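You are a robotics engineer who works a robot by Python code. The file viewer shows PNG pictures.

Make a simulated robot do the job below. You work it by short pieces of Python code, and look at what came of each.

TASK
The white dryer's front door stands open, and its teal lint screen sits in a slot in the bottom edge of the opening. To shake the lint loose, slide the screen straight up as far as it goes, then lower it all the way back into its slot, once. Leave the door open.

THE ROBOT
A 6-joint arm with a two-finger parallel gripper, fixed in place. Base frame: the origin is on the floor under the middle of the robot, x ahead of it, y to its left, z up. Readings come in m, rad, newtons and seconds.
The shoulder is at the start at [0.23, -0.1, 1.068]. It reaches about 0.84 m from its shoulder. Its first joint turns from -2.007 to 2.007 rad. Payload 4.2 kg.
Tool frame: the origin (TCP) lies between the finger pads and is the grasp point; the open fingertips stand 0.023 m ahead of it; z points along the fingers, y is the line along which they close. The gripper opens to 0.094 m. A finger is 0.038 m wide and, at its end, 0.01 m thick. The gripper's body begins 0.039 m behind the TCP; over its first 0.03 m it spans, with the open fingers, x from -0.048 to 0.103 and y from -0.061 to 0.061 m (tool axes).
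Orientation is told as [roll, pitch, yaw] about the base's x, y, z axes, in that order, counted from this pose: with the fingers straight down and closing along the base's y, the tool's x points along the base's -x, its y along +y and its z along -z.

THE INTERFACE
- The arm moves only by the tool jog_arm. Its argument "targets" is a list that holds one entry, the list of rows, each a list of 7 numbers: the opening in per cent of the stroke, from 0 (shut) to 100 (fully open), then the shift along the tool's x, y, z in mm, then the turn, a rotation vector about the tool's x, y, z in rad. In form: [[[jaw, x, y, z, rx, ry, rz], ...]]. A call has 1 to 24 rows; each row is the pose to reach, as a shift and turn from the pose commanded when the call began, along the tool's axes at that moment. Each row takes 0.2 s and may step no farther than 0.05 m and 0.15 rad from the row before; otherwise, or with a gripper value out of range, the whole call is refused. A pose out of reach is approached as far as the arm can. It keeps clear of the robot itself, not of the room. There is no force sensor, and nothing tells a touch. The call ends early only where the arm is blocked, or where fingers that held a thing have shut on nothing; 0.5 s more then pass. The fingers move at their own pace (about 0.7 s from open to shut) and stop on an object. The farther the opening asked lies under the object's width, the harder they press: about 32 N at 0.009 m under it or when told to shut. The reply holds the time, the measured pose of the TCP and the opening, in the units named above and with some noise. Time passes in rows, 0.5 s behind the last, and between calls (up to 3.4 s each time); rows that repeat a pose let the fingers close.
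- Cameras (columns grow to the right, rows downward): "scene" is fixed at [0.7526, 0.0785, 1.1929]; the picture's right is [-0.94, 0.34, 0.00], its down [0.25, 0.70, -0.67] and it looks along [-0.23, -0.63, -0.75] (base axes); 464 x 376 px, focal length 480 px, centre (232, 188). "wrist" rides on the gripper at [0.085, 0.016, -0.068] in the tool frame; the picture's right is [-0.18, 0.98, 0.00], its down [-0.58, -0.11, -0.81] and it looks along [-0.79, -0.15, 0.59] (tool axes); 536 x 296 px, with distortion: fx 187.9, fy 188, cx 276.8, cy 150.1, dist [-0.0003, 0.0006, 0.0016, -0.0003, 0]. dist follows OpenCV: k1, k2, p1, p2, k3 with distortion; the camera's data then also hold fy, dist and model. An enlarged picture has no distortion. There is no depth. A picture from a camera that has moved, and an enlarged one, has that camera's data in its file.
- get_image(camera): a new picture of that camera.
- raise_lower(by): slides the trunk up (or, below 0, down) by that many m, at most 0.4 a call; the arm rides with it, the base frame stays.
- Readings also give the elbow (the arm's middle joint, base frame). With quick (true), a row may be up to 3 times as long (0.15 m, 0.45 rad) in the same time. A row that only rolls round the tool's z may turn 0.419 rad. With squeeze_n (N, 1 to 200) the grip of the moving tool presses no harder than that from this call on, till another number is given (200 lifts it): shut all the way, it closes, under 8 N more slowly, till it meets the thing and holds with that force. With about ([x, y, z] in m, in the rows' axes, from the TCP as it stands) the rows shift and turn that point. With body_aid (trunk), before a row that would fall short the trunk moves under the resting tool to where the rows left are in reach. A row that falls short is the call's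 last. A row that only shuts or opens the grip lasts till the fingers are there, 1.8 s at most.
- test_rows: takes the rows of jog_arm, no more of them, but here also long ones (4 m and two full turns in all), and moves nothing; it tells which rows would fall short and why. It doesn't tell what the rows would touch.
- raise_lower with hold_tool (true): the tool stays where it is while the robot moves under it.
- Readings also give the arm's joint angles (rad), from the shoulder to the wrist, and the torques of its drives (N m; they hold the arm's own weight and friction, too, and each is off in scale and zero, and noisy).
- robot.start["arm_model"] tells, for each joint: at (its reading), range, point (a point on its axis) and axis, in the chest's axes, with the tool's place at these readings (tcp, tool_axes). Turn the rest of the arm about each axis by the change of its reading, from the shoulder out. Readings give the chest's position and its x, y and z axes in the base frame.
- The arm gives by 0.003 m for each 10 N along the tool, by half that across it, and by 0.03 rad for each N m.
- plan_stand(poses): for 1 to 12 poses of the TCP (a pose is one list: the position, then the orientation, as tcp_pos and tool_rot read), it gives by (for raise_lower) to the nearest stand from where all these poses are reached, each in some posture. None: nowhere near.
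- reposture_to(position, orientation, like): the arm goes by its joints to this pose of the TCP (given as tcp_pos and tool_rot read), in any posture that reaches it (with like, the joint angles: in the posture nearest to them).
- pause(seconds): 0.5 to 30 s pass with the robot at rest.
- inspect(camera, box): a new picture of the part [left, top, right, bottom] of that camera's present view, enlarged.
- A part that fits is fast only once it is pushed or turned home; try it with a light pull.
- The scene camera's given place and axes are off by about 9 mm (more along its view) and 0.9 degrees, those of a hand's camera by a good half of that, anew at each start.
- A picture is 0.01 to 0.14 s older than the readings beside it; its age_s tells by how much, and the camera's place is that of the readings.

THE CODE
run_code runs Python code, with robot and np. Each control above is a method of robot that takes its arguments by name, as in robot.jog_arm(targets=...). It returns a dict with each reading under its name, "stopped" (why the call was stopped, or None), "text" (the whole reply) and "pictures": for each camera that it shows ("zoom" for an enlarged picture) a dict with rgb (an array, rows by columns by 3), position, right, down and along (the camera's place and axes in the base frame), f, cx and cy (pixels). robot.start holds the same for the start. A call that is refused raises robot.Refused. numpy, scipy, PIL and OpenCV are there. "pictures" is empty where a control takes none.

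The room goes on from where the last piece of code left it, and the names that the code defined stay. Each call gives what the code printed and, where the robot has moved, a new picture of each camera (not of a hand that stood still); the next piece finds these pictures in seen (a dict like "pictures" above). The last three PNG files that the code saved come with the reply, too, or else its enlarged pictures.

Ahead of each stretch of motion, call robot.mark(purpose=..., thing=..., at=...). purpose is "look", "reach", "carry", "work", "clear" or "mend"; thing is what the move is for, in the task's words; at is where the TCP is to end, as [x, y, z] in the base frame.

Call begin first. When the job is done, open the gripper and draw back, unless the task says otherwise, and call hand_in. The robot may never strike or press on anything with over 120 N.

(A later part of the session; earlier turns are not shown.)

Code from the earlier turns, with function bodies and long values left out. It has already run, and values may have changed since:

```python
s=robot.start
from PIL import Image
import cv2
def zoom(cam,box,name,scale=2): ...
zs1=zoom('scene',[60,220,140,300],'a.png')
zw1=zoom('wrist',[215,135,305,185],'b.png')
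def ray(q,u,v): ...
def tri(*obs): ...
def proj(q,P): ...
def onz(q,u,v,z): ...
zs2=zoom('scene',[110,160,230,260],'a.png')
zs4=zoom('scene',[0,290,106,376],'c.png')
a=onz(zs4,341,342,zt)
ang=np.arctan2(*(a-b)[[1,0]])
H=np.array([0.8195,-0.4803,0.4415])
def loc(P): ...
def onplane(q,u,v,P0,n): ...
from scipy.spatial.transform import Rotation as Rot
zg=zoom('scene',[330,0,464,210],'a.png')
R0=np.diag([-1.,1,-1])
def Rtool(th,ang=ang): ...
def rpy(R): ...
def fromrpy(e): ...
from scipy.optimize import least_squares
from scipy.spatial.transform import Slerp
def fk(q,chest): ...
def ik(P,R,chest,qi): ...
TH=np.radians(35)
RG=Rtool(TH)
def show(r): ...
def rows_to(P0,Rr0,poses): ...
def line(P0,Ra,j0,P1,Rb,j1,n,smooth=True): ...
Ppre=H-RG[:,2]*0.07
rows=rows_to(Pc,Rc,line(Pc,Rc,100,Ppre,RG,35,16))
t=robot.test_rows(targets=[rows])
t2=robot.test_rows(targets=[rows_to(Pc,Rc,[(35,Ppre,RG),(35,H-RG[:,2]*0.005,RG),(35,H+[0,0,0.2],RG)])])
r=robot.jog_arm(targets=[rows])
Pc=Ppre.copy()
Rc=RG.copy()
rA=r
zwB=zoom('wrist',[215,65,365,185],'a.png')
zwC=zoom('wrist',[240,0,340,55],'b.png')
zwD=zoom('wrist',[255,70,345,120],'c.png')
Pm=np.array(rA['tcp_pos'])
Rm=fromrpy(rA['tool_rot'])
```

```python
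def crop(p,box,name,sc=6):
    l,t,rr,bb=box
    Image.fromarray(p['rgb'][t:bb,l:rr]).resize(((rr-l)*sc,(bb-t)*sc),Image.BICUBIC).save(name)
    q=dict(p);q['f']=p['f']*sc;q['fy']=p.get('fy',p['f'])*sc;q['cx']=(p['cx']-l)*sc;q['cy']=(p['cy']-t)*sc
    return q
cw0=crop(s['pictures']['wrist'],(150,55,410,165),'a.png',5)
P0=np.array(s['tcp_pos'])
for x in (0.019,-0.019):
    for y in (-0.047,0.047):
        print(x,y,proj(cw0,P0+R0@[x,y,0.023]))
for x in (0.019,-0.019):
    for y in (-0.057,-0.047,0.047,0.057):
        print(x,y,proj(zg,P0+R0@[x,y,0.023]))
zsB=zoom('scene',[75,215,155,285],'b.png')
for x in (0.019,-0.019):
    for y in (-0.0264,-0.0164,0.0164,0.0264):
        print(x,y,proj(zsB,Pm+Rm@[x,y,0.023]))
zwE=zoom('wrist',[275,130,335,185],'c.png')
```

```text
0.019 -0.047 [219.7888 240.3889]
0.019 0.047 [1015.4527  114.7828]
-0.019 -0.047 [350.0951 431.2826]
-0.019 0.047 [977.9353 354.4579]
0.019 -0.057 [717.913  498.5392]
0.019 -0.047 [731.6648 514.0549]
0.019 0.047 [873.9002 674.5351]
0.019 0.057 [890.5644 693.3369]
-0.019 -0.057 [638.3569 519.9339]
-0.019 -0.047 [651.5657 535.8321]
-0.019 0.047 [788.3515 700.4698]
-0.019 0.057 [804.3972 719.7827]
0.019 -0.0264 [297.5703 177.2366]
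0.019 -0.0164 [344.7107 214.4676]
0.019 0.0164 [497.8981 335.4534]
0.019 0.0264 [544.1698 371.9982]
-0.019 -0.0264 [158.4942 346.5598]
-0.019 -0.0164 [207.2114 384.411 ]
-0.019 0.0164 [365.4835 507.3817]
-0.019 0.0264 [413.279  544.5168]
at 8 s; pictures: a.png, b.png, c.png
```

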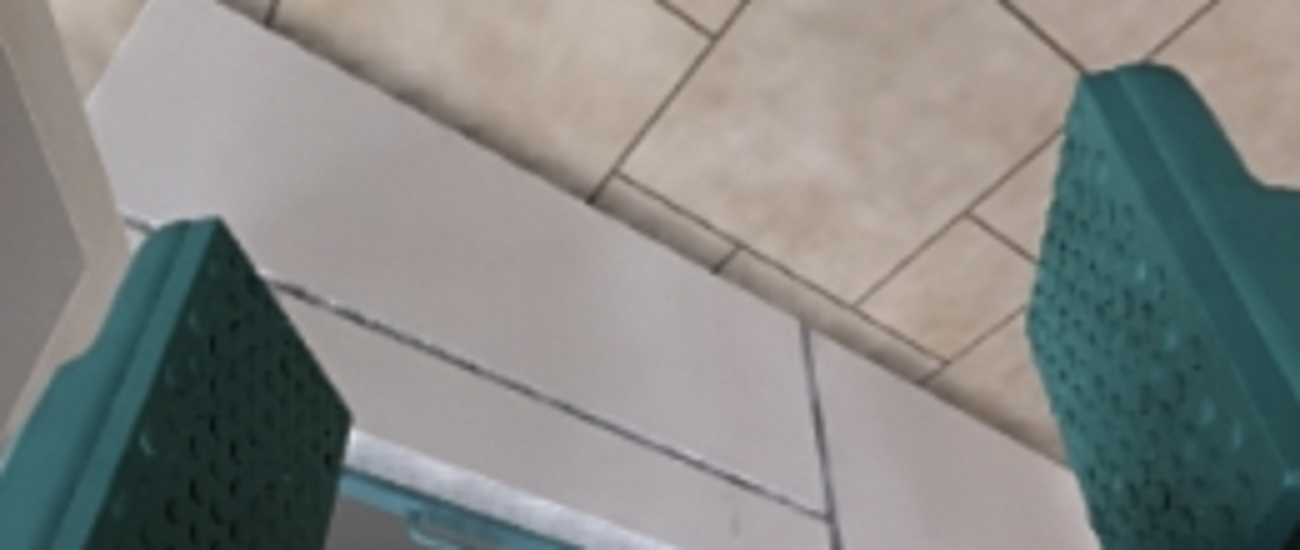

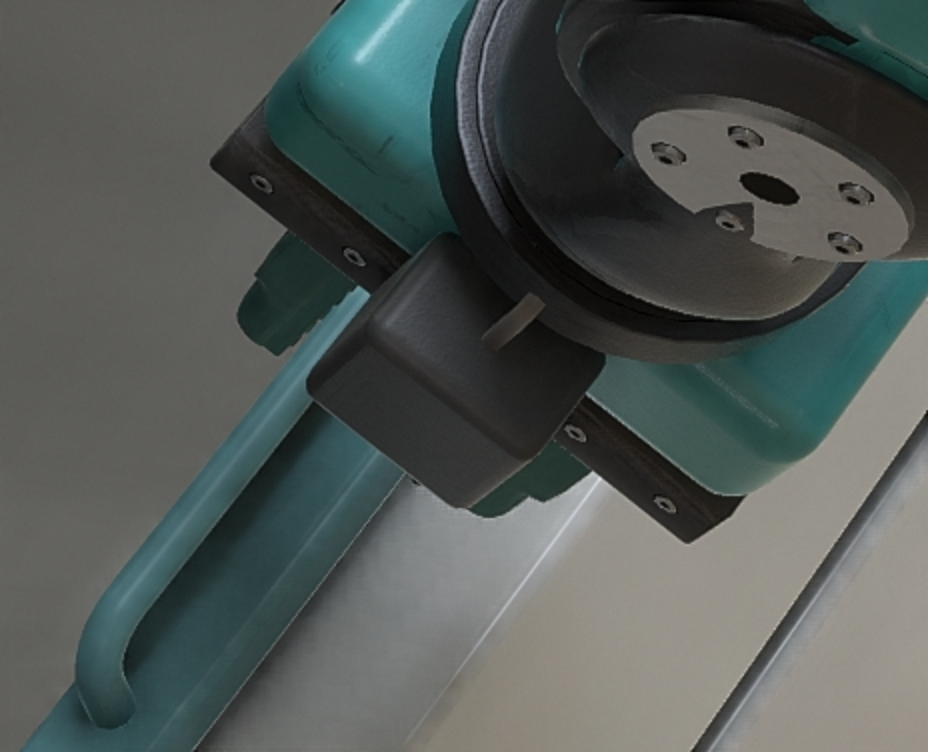

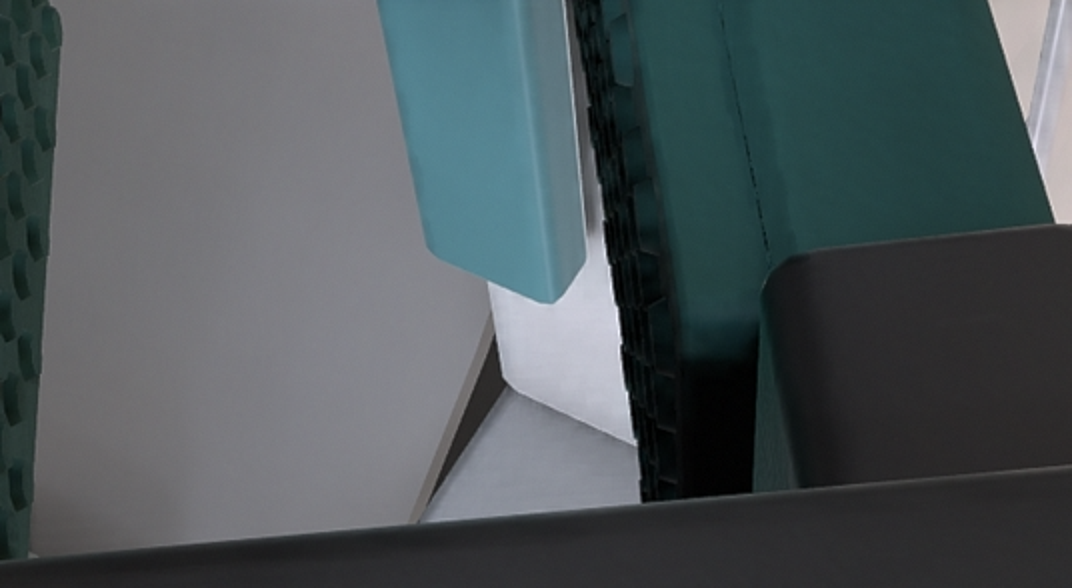

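```python
Rmount=np.c_[Rm.T@zwB['right'],Rm.T@zwB['down'],Rm.T@zwB['along']]
Rmount=(Rmount+np.c_[R0.T@zw1['right'],R0.T@zw1['down'],R0.T@zw1['along']])/2
Rmount=Rot.from_matrix(Rmount).as_matrix();pmount=np.array([0.0851,0.0163,-0.0684])
def camR(q): return np.c_[q['right'],q['down'],q['along']]
def toolof(q):
    R=camR(q)@Rmount.T;return q['position']-R@pmount,R
def adj(q,d):
    o=dict(q);C=camR(q);o['position']=q['position']+C@d[:3];C=C@Rot.from_rotvec(d[3:]).as_matrix()
    o['right'],o['down'],o['along']=C.T;return o
def model(x):
    cx,cy,zt,an,L,W,S,hb,rb,T=x[13:23]
    U=np.array([np.cos(an),np.sin(an),0]);N=np.array([-np.sin(an),np.cos(an),0])
    return (lambda u,n,z: np.array([cx,cy,zt])+U*u+N*n+[0,0,z]),U,N,L,W,S,hb,rb,T
extra=[]
def res(x):
    dw,ds,e=x[:6],x[6:12],x[12];F,U,N,L,W,S,hb,rb,T=model(x);o=[]
    w=lambda q:adj(q,dw);sc=lambda q:adj(q,ds)
    def pt(q,P,uv,sg): o.extend((proj(q,P)-uv)/sg)
    def ln(q,P,uv,rad,sg):
        oo,d=ray(q,*uv);n=np.cross(d,U);n/=np.linalg.norm(n);o.append((abs((P-oo)@n)-rad)/sg if rad else ((P-oo)@n)/sg)
    Pa,Ra=toolof(cw0);Pb,Rb=toolof(zwB);fx=0.019+x[23];fz=0.023+x[24]
    for sx,sy,uv in [(1,-1,(218,216)),(1,1,(1081,74)),(-1,-1,(353,418)),(-1,1,(1026,332))]: pt(w(cw0),Pa+Ra@[sx*fx,sy*(0.047+e),fz],uv,3)
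    for sx,sy,uv in [(1,-1,(310,123)),(1,1,(612,71)),(-1,-1,(391,329))]: pt(w(zwB),Pb+Rb@[sx*fx,sy*(0.0164+e),fz],uv,3)
    pt(sc(zg),Pa+Ra@[-fx,-0.047-e,fz],(675,526),3);pt(sc(zg),Pa+Ra@[-fx,0.047+e,fz],(815,696),3)
    pt(sc(zsB),Pb+Rb@[-fx,-0.0164-e,fz],(277,357),5)
    pt(sc(zs1),F(-S,0,0),(591,196),3);pt(sc(zs1),F(S,0,0),(294,573),3)
    pt(w(zw1),F(-S,0,0),(216,263),3);pt(w(zw1),F(S,0,0),(499,358),3);pt(w(zwD),F(S,0,0),(434,360),6)
    pt(sc(zs4),F(L,-W,0),(338,343),4);pt(sc(zs4),F(L,W,0),(430,386),5);pt(sc(zs2),F(-L,-W,0),(240,309),3);pt(sc(zs2),F(-L,W,0),(299,335),3)
    pt(w(zw1),F(L,-W,0),(755,460),3);pt(w(zwE),F(L,-W,0),(428,252),6);pt(w(zwE),F(L,W,0),(553,307),6);pt(w(zwE),F(L,W,-T),(589,262),6)
    pt(sc(zs4),F(L,W,-T),(438,410),5)
    B=F(0,0,hb)
    for uv in [(150,0),(255,420),(259,0),(340,395)]: ln(w(zwD),B,uv,rb,0.0003)
    for uv in [(175,280),(250,588),(290,280),(355,588)]: ln(w(zwC),B,uv,rb,0.0003)
    ln(sc(zs1),B,(430,326),0,0.0006);ln(w(zw1),B,(350,363),0,0.0006)
    for f in extra: f(locals())
    o.extend(dw[:3]/0.004);o.extend(dw[3:]/0.007);o.extend(ds[:3]/0.008);o.extend(ds[3:]/0.012);o.append((e-0.0006)/0.0005);o.extend(x[23:25]/0.0005)
    return np.array(o)
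x0=np.r_[np.zeros(12),0.0005,0.82,-0.48,0.4215,ang,0.158,0.0105,0.05,0.021,0.0045,0.01,0,0]
sol=least_squares(res,x0,x_scale=0.001);x=sol.x
sd=np.sqrt(np.diag(np.linalg.inv(sol.jac.T@sol.jac)))
print(x[:6],x[6:12],x[12]);print(x[13:],sd[13:]);print(sol.fun.round(1))
F,U2,N2,L,W,S,hb,rb,T=model(x)
Pb,Rb=toolof(zwB);print(Pb,Pc,'bar in tool',Rb.T@(F(0,0,hb)-Pb),Rb.T@U2)
```

```text
[-0.0021  0.0027  0.0063  0.0019 -0.0009  0.002 ] [-0.0007  0.0022 -0.0005 -0.0007 -0.0114  0.0015] 0.0008745741721740156
[ 0.8323 -0.4863  0.4145  0.7845  0.1595  0.0106  0.0502  0.02    0.0038
  0.01   -0.0004 -0.    ] [0.0009 0.0006 0.0009 0.0037 0.0006 0.0003 0.0004 0.0006 0.0001 0.001
 0.0002 0.0005]
[ 0.2 -0.3 -0.4 -0.5  0.  -0.6  0.2 -0.6 -0.1 -0.1  0.   0.5  0.4  1.9
 -0.2  0.5  0.3 -0.2 -0.3 -0.4  1.1  0.4  2.   0.8  0.  -0.6  0.3 -0.1
  0.2 -0.  -0.3 -0.3 -1.7 -0.1 -1.9 -0.1 -0.2 -0.7 -0.5  0.7 -0.1  0.4
  0.   0.4 -0.3 -0.6 -0.3 -0.5 -0.2  0.1  0.5 -0.1 -0.3  0.3 -0.1 -0.2
 -0.  -0.2 -0.5  0.7  1.6  0.3 -0.1  0.3 -0.1  0.3 -0.1 -0.1 -0.9  0.1
  0.5 -0.7 -0. ]
[ 0.7903 -0.4515  0.4991] [ 0.7913 -0.4517  0.4988] bar in tool [-0.0059 -0.0078  0.084 ] [-0.9999  0.007  -0.0078]
at 8 s; pictures: none, as the robot has not moved
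```

```python
B=F(0,0,hb);RG2=Rtool(TH,x[16])
off=np.array([0.0007,-0.0003,0.0003]) # commanded minus measured
Pg=B-RG2[:,2]*0.012+off
P1=B-RG2[:,2]*0.021+off
robot.mark(purpose='reach',thing='lint screen',at=[float(v) for v in Pg])
rows=rows_to(Pc,Rc,line(Pc,Rc,35,P1,RG2,19,7))
r=robot.jog_arm(targets=[rows]);show(r);Pc=P1.copy();Rc=RG2.copy();print(Pc,rpy(Rc))
zwF=zoom('wrist',[200,0,360,190],'a.png')
zwG=zoom('wrist',[225,65,335,185],'b.png')
zsC=zoom('scene',[55,235,135,305],'c.png')
def overlay(q,d,name,x,dz=0):
    F,U,N,L,W,S,hb,rb,T=model(x);im=cv2.imread(name);qq=adj(q,d)
    def seg(A,Bq,c):
        ps=[proj(qq,A+(Bq-A)*t+[0,0,dz]) for t in np.linspace(0,1,40) if (A+(Bq-A)*t+[0,0,dz]-qq['position'])@qq['along']>0.02]
        for p in ps:
            if abs(p).max()<5000: cv2.circle(im,(int(p[0]),int(p[1])),1,c,-1)
    for n in (-W,W): seg(F(-L,n,0),F(L,n,0),(0,255,255))
    seg(F(L,-W,0),F(L,W,0),(0,255,255));seg(F(-L,-W,0),F(-L,W,0),(0,255,255));seg(F(-L,W,-T),F(L,W,-T),(0,255,0))
    seg(F(-S,0,hb),F(S,0,hb),(0,0,255));seg(F(S,0,0),F(S,0,hb),(0,0,255));seg(F(-S,0,0),F(-S,0,hb),(0,0,255))
    cv2.imwrite(name,im)
overlay(zwF,x[:6],'a.png',x);overlay(zsC,x[6:12],'c.png',x)
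```

```text
{'stopped': None, 'time_s': 9.6, 'tcp_pos': [0.8247, -0.4791, 0.4509], 'tool_rot': [-0.613, -0.002, 0.78], 'grip_width': 0.0181, 'joint angles': [0.51, 1.447, 0.0, 0.86, 0.162, 0.237, -1.377], 'joint torques': [0.38, -26.27, 1.7, -8.02, 0.42, -0.92, 0.12], 'chest position': [0.2302, -0.001, 0.7693]}
[ 0.8245 -0.478   0.452 ] [-0.6109  0.      0.7845]
at 10 s; pictures: scene, wrist, b.png, a.png, c.png
```

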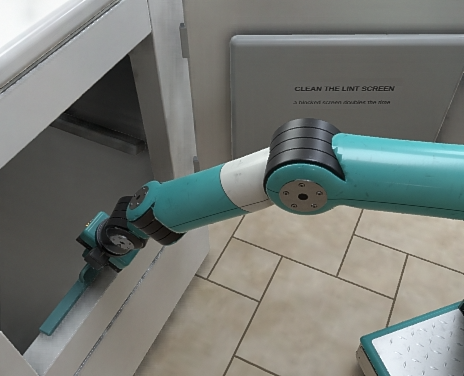

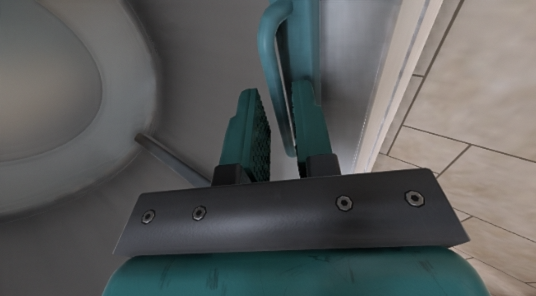

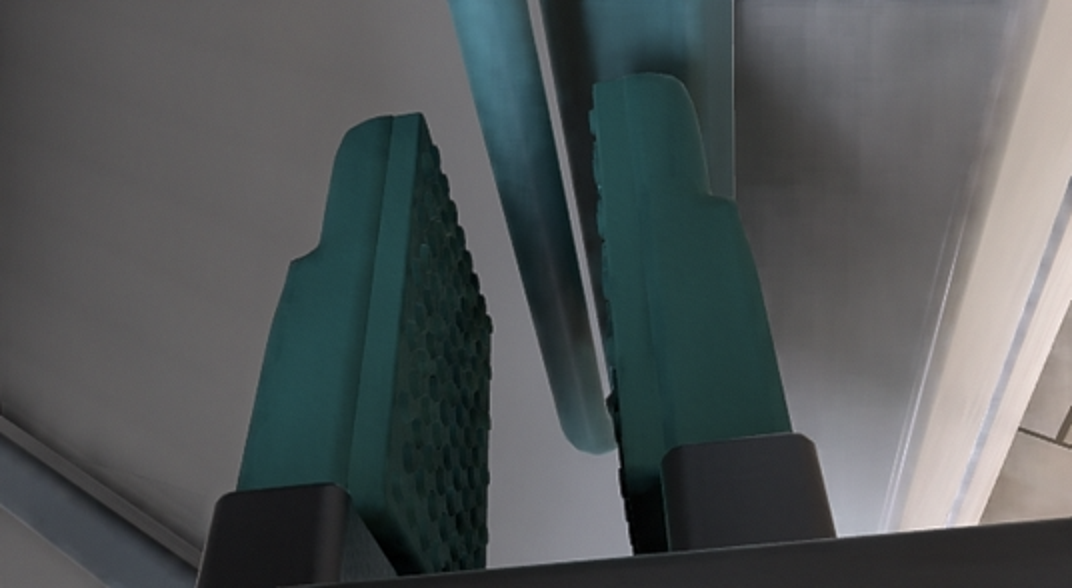

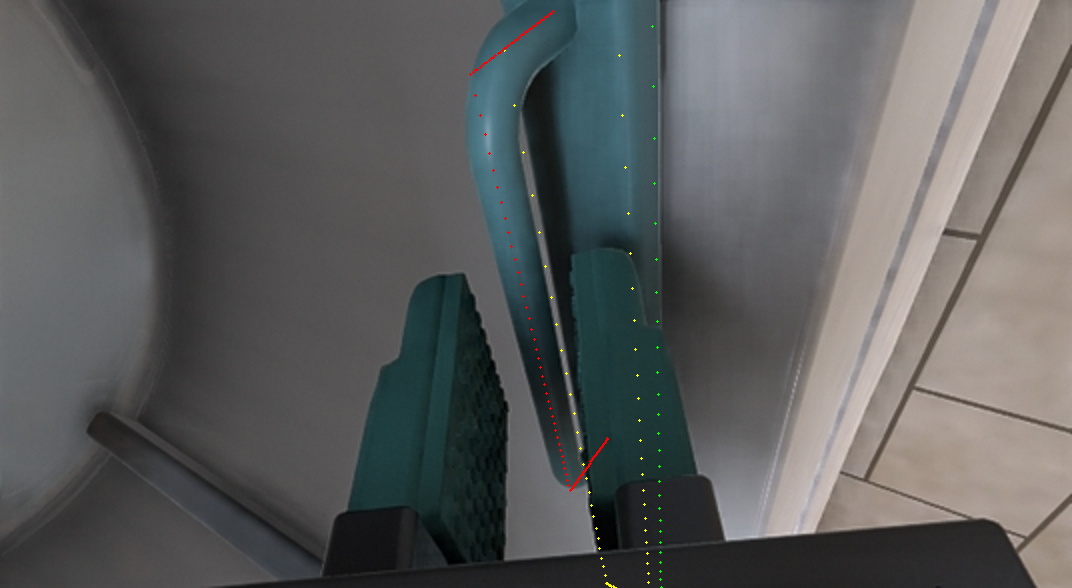

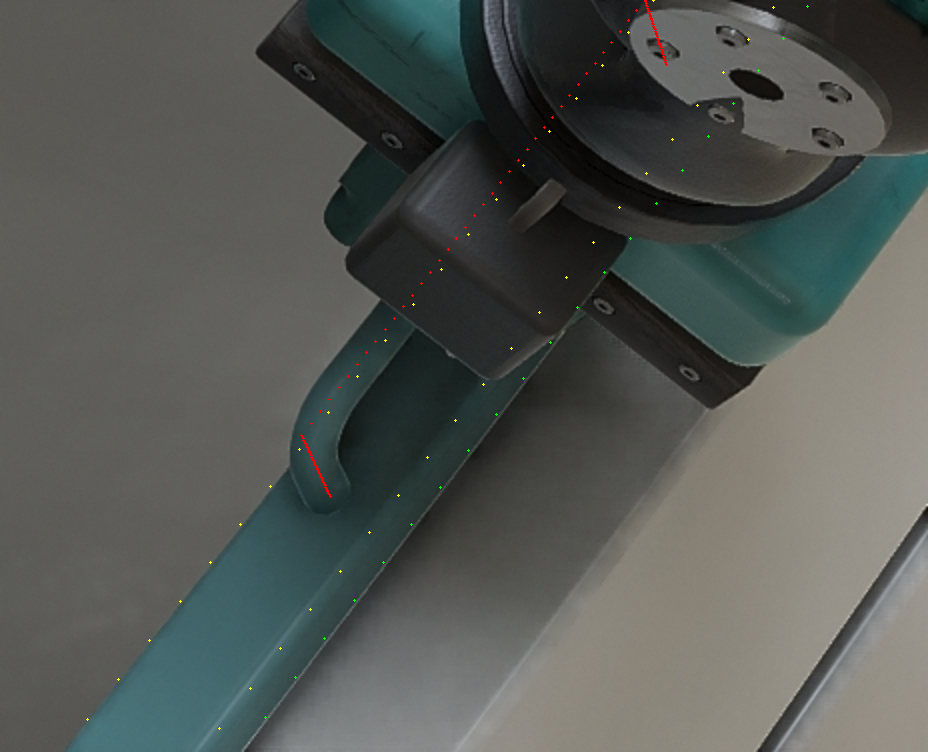

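```python
Pb2,Rb2=toolof(zwG)
print('bar in tool',Rb2.T@(B-Pb2))
qq=adj(zwG,x[:6])
for uv in [(488,0),(577,390)]:
    o,d=ray(qq,*uv);o=Rb2.T@(o-Pb2);d=Rb2.T@d;print(o+d*(0.0205-o[2])/d[2])
dy,dzz=0.5,8.0
rows=[[19,0,dy*0.5,dzz*0.45,0,0,0],[19,0,dy,dzz*0.85,0,0,0],[0,0,dy,dzz,0,0,0],[0,0,dy,dzz,0,0,0]]
r=robot.jog_arm(targets=[rows]);show(r);Pc=Pc+Rc@np.array([0,dy,dzz])/1000;print(Pc)
Pgrasp=Pc.copy();rG=r
zwH=zoom('wrist',[200,0,360,190],'a.png');overlay(zwH,x[:6],'a.png',x)
zs4b=zoom('scene',[0,290,106,376],'b.png')
```

```text
bar in tool [-0.0004  0.0003  0.0199]
[0.0315 0.0008 0.0205]
[-0.0323  0.0009  0.0205]
{'stopped': None, 'time_s': 10.4, 'tcp_pos': [0.8253, -0.4805, 0.4449], 'tool_rot': [-0.611, -0.006, 0.784], 'grip_width': 0.0076, 'joint angles': [0.513, 1.473, 0.0, 0.82, 0.155, 0.253, -1.382], 'joint torques': [0.96, -26.5, 1.66, -9.4, 0.43, -1.44, -0.07], 'chest position': [0.2301, -0.0009, 0.7694]}
[ 0.8275 -0.481   0.4452]
at 10 s; pictures: scene, wrist, a.png, b.png
```

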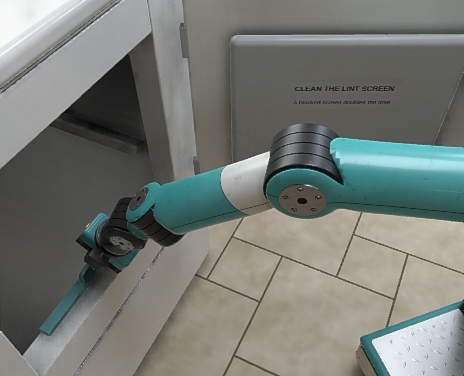

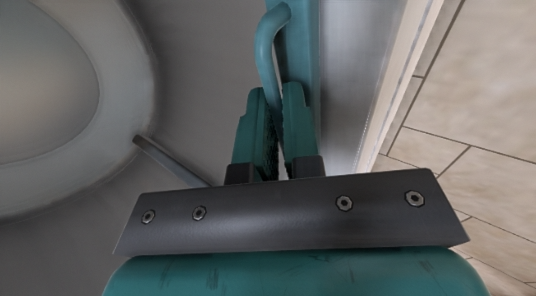

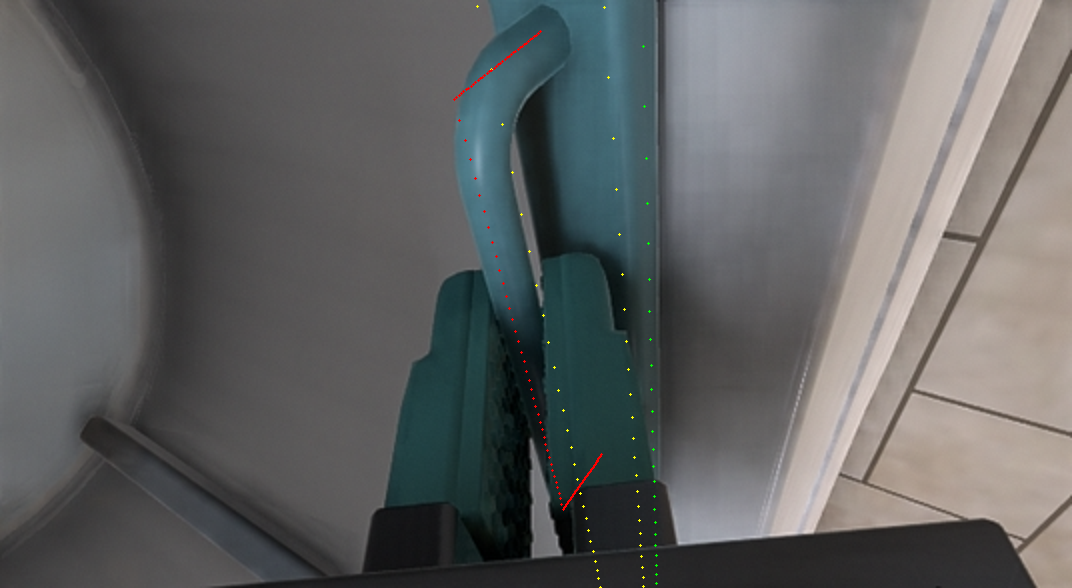

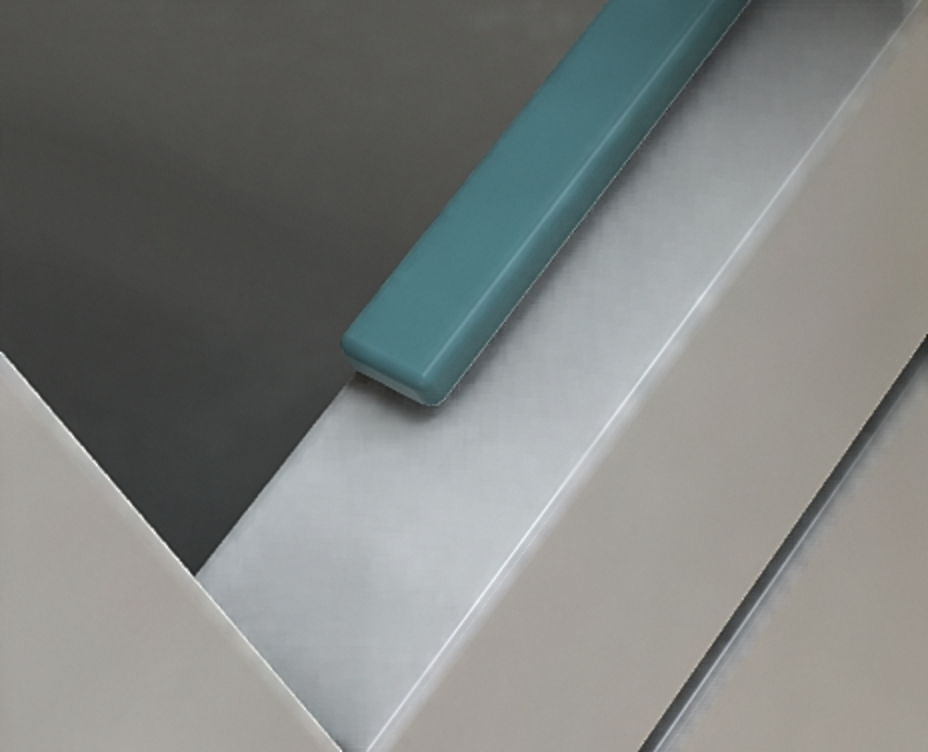

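```python
log=[]
def vert(dz,n,smooth=True):
    global Pc,r
    P=Pc+[0,0,dz]
    r=robot.jog_arm(targets=[rows_to(Pc,Rc,line(Pc,Rc,0,P,Rc,0,n,smooth))]);Pc=P
    lag=(Pc-np.array(r['tcp_pos']))*1000
    log.append((Pc[2]-Pgrasp[2],lag,r['joint torques'],r['joint angles']))
    print('cmd %.3f'%(Pc[2]-Pgrasp[2]),'lag',lag.round(1),'tq',r['joint torques'],'w',r['grip_width'],r['tool_rot'],r['stopped'])
    return lag
robot.mark(purpose='work',thing='lint screen',at=[float(v) for v in Pgrasp+[0,0,0.05]])
vert(0.05,6)
zwI=zoom('wrist',[200,0,360,190],'a.png');overlay(zwI,x[:6],'a.png',x,0.05)
zsI=zoom('scene',[0,170,200,376],'b.png');overlay(zsI,x[6:12],'b.png',x,0.05)
```

```text
cmd 0.050 lag [ 1.5 -0.5 -0.2] tq [0.24, -28.98, 1.72, -9.42, 0.53, -1.32, -0.27] w 0.0076 [-0.611, -0.009, 0.782] None
at 12 s; pictures: scene, wrist, a.png, b.png
```

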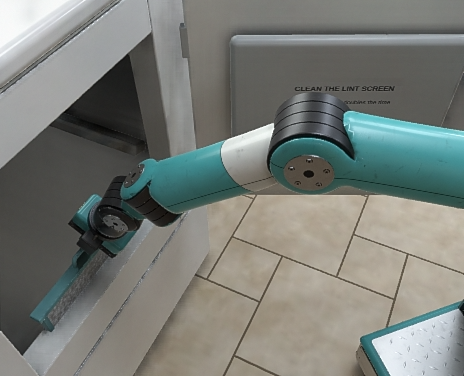

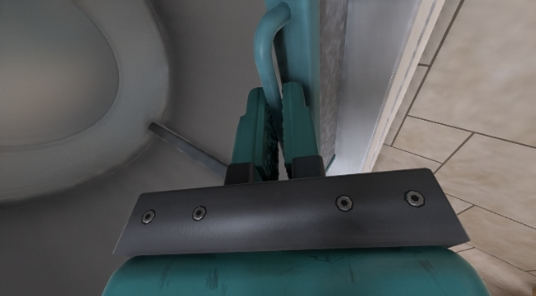

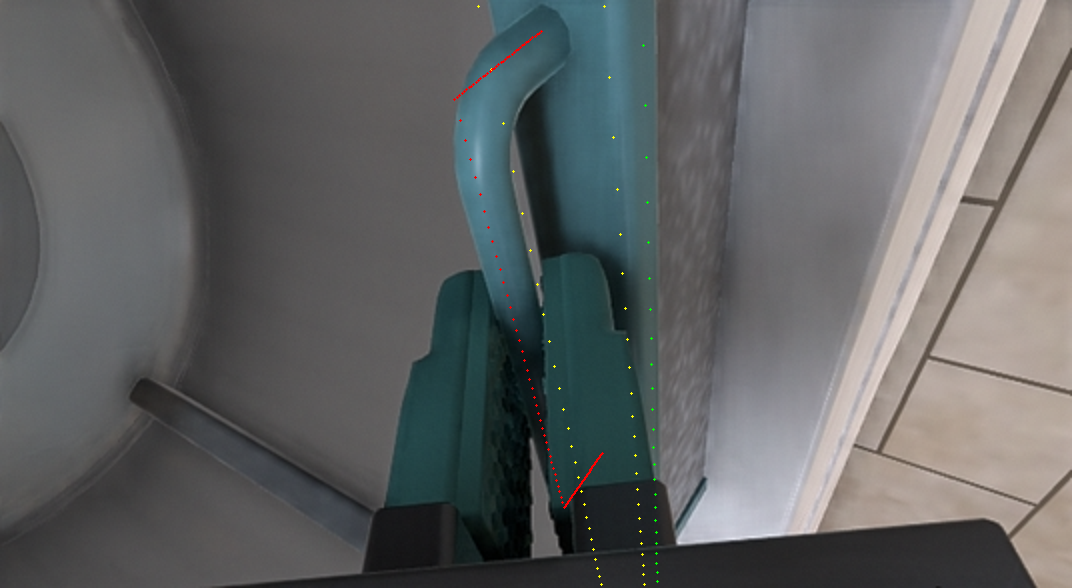

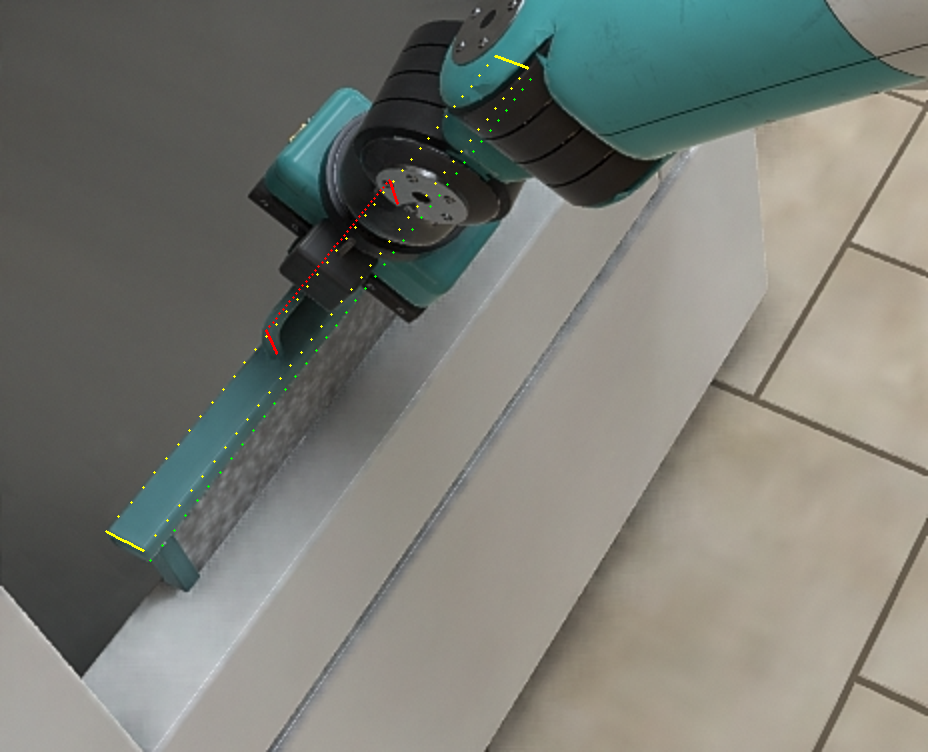

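```python
robot.mark(purpose='work',thing='lint screen',at=[float(v) for v in Pgrasp+[0,0,0.15]])
while Pc[2]-Pgrasp[2]<0.15:
    lag=vert(0.013,2)
    if lag[2]>2.5 or r['joint torques'][1]<-33 or r['stopped'] or r['grip_width']<0.006: break
zwI=zoom('wrist',[200,0,360,190],'a.png');overlay(zwI,x[:6],'a.png',x,r['tcp_pos'][2]-Pgrasp[2])
zsI=zoom('scene',[0,120,220,376],'b.png');overlay(zsI,x[6:12],'b.png',x,r['tcp_pos'][2]-Pgrasp[2])
```

```text
cmd 0.063 lag [ 2.1 -1.2  0.9] tq [0.01, -29.68, 1.65, -10.35, 0.41, -1.83, -0.3] w 0.0076 [-0.613, -0.006, 0.78] None
cmd 0.076 lag [ 2.1 -0.5 -0.1] tq [0.2, -27.95, 1.8, -10.05, 0.45, -1.45, -0.28] w 0.0076 [-0.61, -0.004, 0.784] None
cmd 0.089 lag [ 2.2 -1.1 -0.1] tq [0.39, -28.75, 1.87, -9.51, 0.55, -1.41, -0.28] w 0.0076 [-0.613, -0.004, 0.785] None
cmd 0.102 lag [ 0.9 -0.2  1.4] tq [0.39, -28.79, 1.65, -10.17, 0.51, -1.58, -0.29] w 0.0076 [-0.613, -0.004, 0.785] None
cmd 0.115 lag [ 2.9 -1.1  0.7] tq [0.52, -29.17, 1.76, -10.2, 0.57, -1.26, -0.33] w 0.0076 [-0.613, -0.004, 0.785] None
cmd 0.128 lag [ 2.  -1.1  1.3] tq [0.14, -29.39, 1.83, -11.49, 0.36, -1.91, -0.29] w 0.0076 [-0.613, -0.004, 0.785] None
cmd 0.141 lag [ 2.2 -0.5  1.7] tq [-0.01, -29.93, 1.77, -12.42, 0.28, -2.37, -0.26] w 0.0076 [-0.611, -0.004, 0.783] None
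cmd 0.154 lag [ 2.2 -0.1 13.7] tq [0.03, -48.0, 1.63, -20.75, 0.93, -4.47, -0.45] w 0.0076 [-0.599, -0.007, 0.785] None
at 18 s; pictures: scene, wrist, a.png, b.png
```

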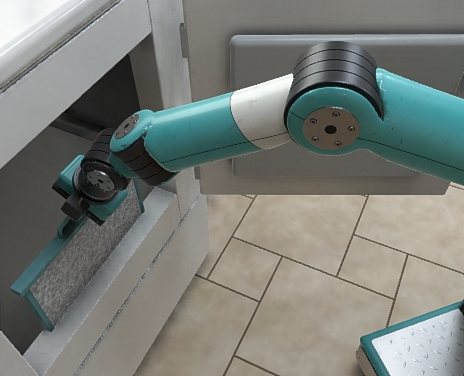

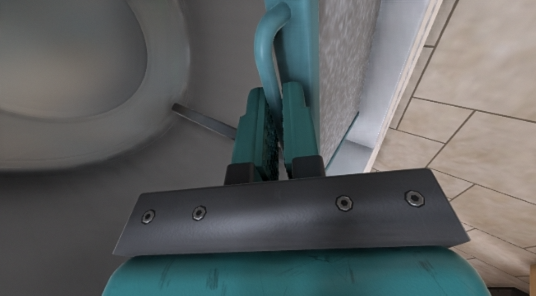

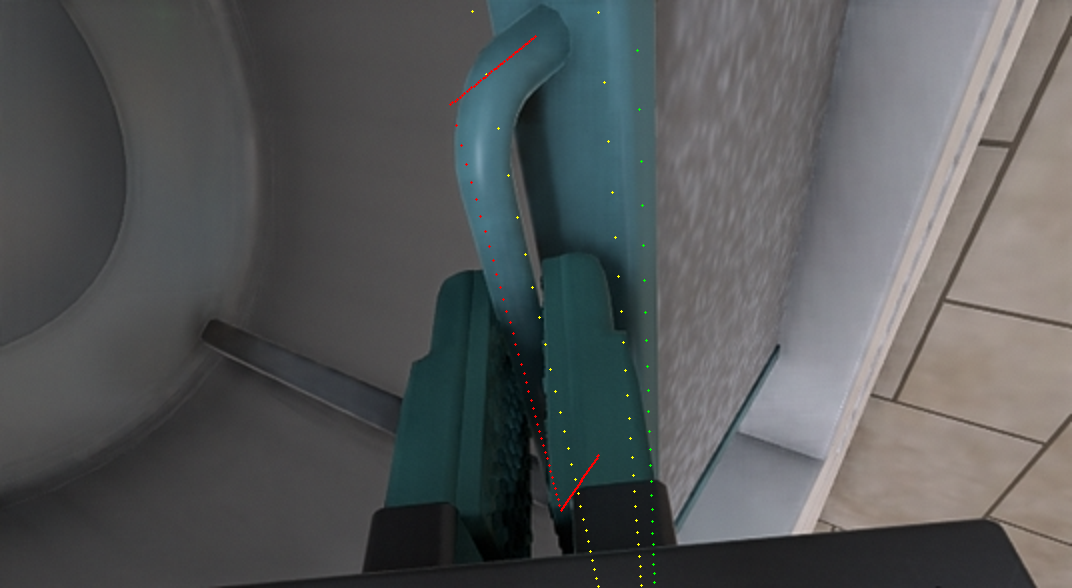

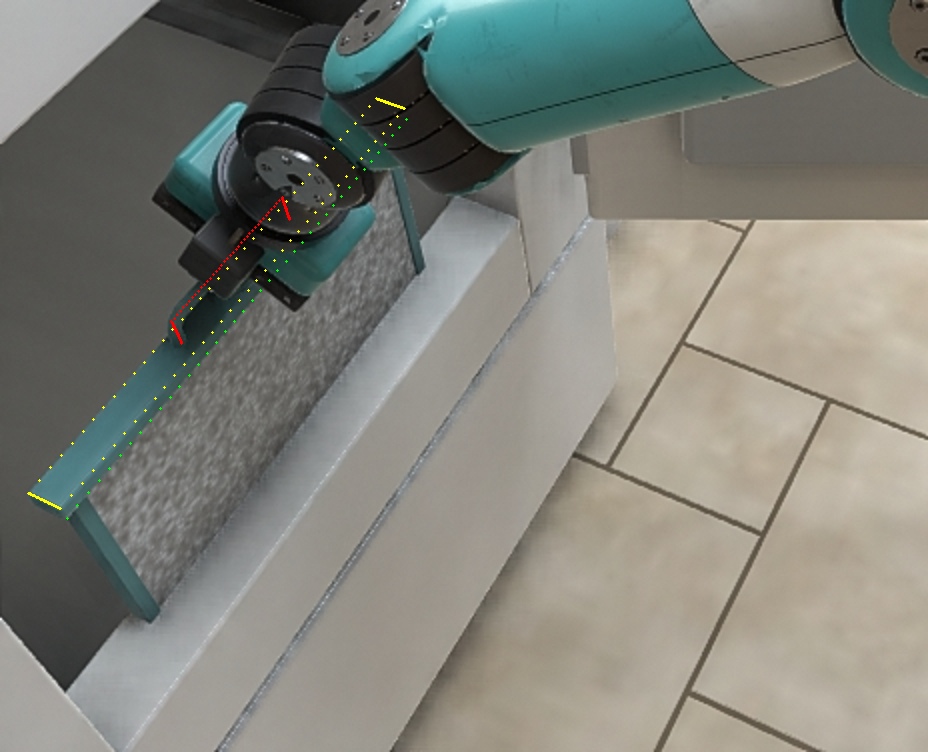

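```python
robot.mark(purpose='work',thing='lint screen',at=[float(v) for v in Pgrasp])
vert(Pgrasp[2]-0.004-Pc[2],14)
zwI=zoom('wrist',[200,0,360,190],'a.png');overlay(zwI,x[:6],'a.png',x,0)
zs4c=zoom('scene',[0,290,106,376],'b.png')
def tealc(q):
    im=q['rgb'].astype(float);m=(im[...,1]-im[...,0]>18)&(im[...,2]-im[...,0]>18);v,u=np.nonzero(m);return u.mean(),v.mean(),m.sum(),u.min(),v.max()
print(tealc(zs4),tealc(zs4b),tealc(zs4c))
```

```text
cmd -0.004 lag [ 2.2 -1.2 -3.9] tq [-0.35, -29.86, 1.76, -12.41, -0.11, -3.38, -0.29] w 0.0076 [-0.612, -0.005, 0.783] None
(np.float64(265.78786770086344), np.float64(94.65483682130835), np.int64(13666), np.int64(171), np.int64(201)) (np.float64(264.81570143483754), np.float64(95.45416697643297), np.int64(13451), np.int64(171), np.int64(201)) (np.float64(264.50379973178366), np.float64(95.1800029801818), np.int64(13422), np.int64(171), np.int64(201))
at 21 s; pictures: scene, wrist, a.png, b.png
```

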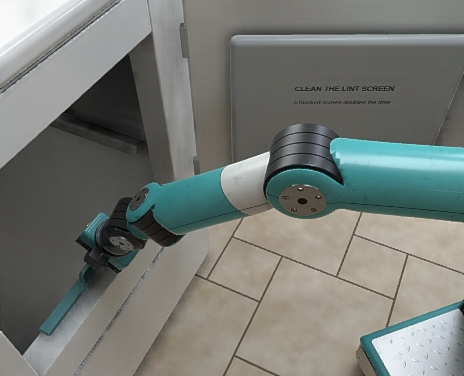

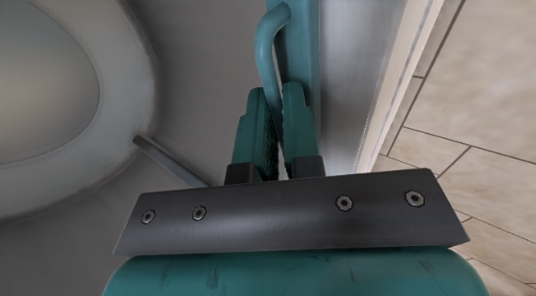

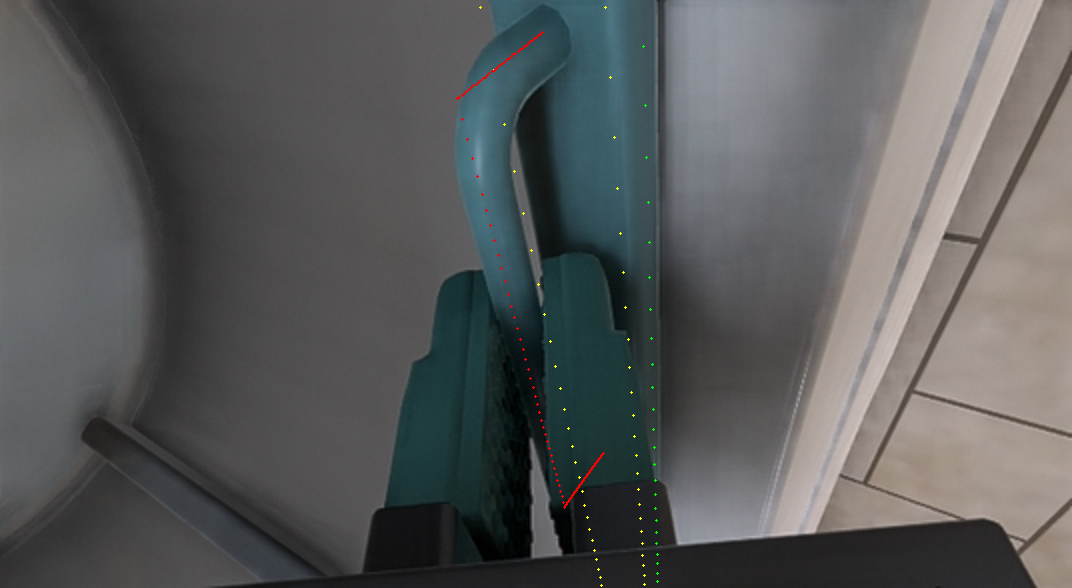

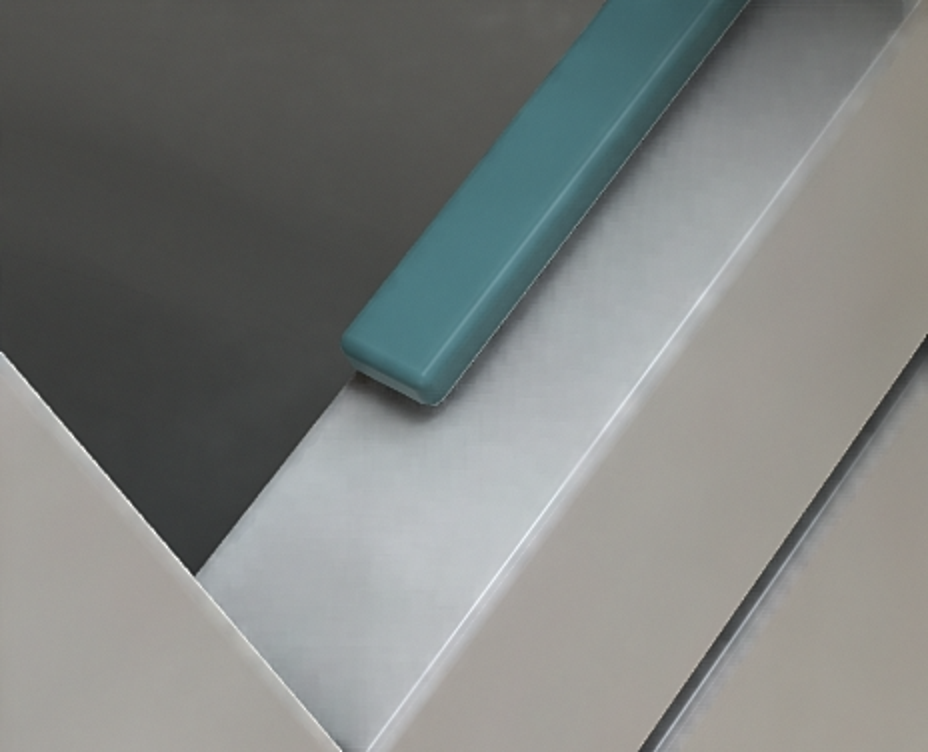

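```python
Prel=Pgrasp+N2*0.0015
Pend=Prel-Rc[:,2]*0.13+N2*0.10
robot.mark(purpose='clear',thing='lint screen',at=[float(v) for v in Pend])
poses=[(17,Prel,Rc),(17,Prel,Rc),(17,Prel-Rc[:,2]*0.002,Rc)]
for j,bk,n in [(19,0.010,0),(24,0.026,0),(40,0.048,0.005),(65,0.072,0.02),(90,0.094,0.043),(100,0.112,0.068),(100,0.125,0.09),(100,0.13,0.10)]:
    poses.append((j,Prel-Rc[:,2]*bk+N2*n,Rc))
r=robot.jog_arm(targets=[rows_to(Pc,Rc,poses)]);Pc=Pend;show(r)
zs4d=zoom('scene',[0,290,106,376],'a.png');print(tealc(zs4),tealc(zs4d))
zsE=zoom('scene',[0,0,464,376],'b.png')
```

```text
{'stopped': None, 'time_s': 23.9, 'tcp_pos': [0.7026, -0.3585, 0.551], 'tool_rot': [-0.611, 0.0, 0.781], 'grip_width': 0.0936, 'joint angles': [0.394, 0.871, 0.0, 1.881, 0.225, -0.182, -1.203], 'joint torques': [0.59, -19.36, 1.82, -5.8, 0.58, -0.71, 0.06], 'chest position': [0.2301, -0.0003, 0.7693]}
(np.float64(265.78786770086344), np.float64(94.65483682130835), np.int64(13666), np.int64(171), np.int64(201)) (np.float64(265.9184555645102), np.float64(94.4899260019049), np.int64(13649), np.int64(171), np.int64(201))
at 24 s; pictures: scene, wrist, a.png, b.png
```

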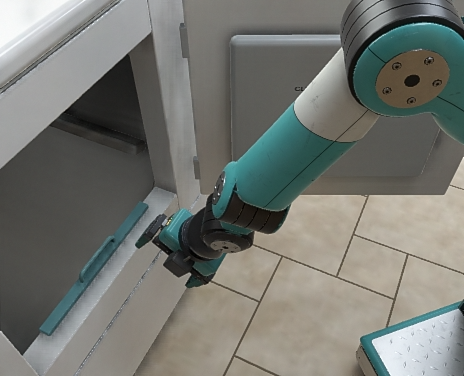

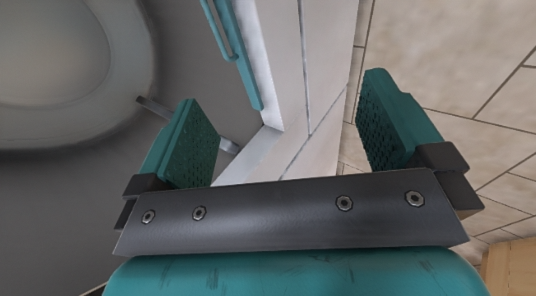

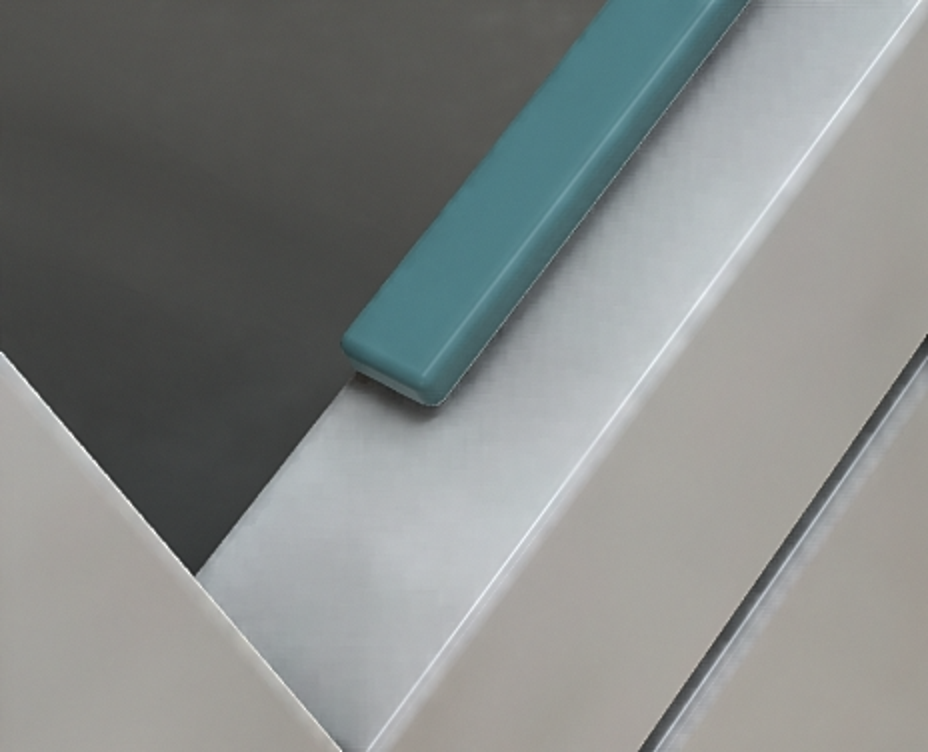

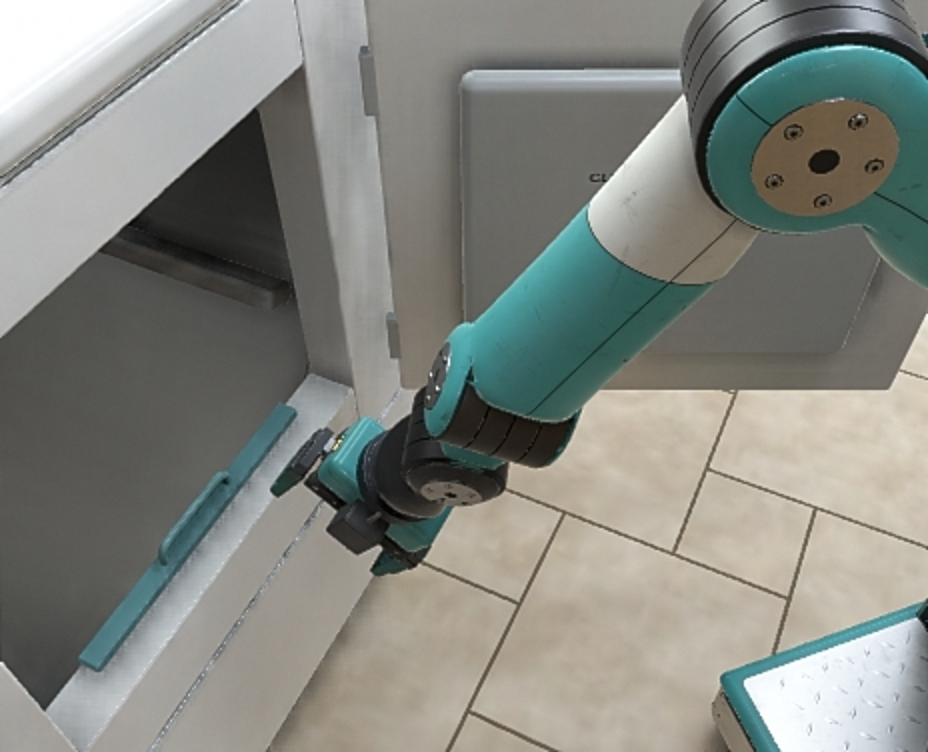

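Request:
hand_in()

```text
Handed in.
```

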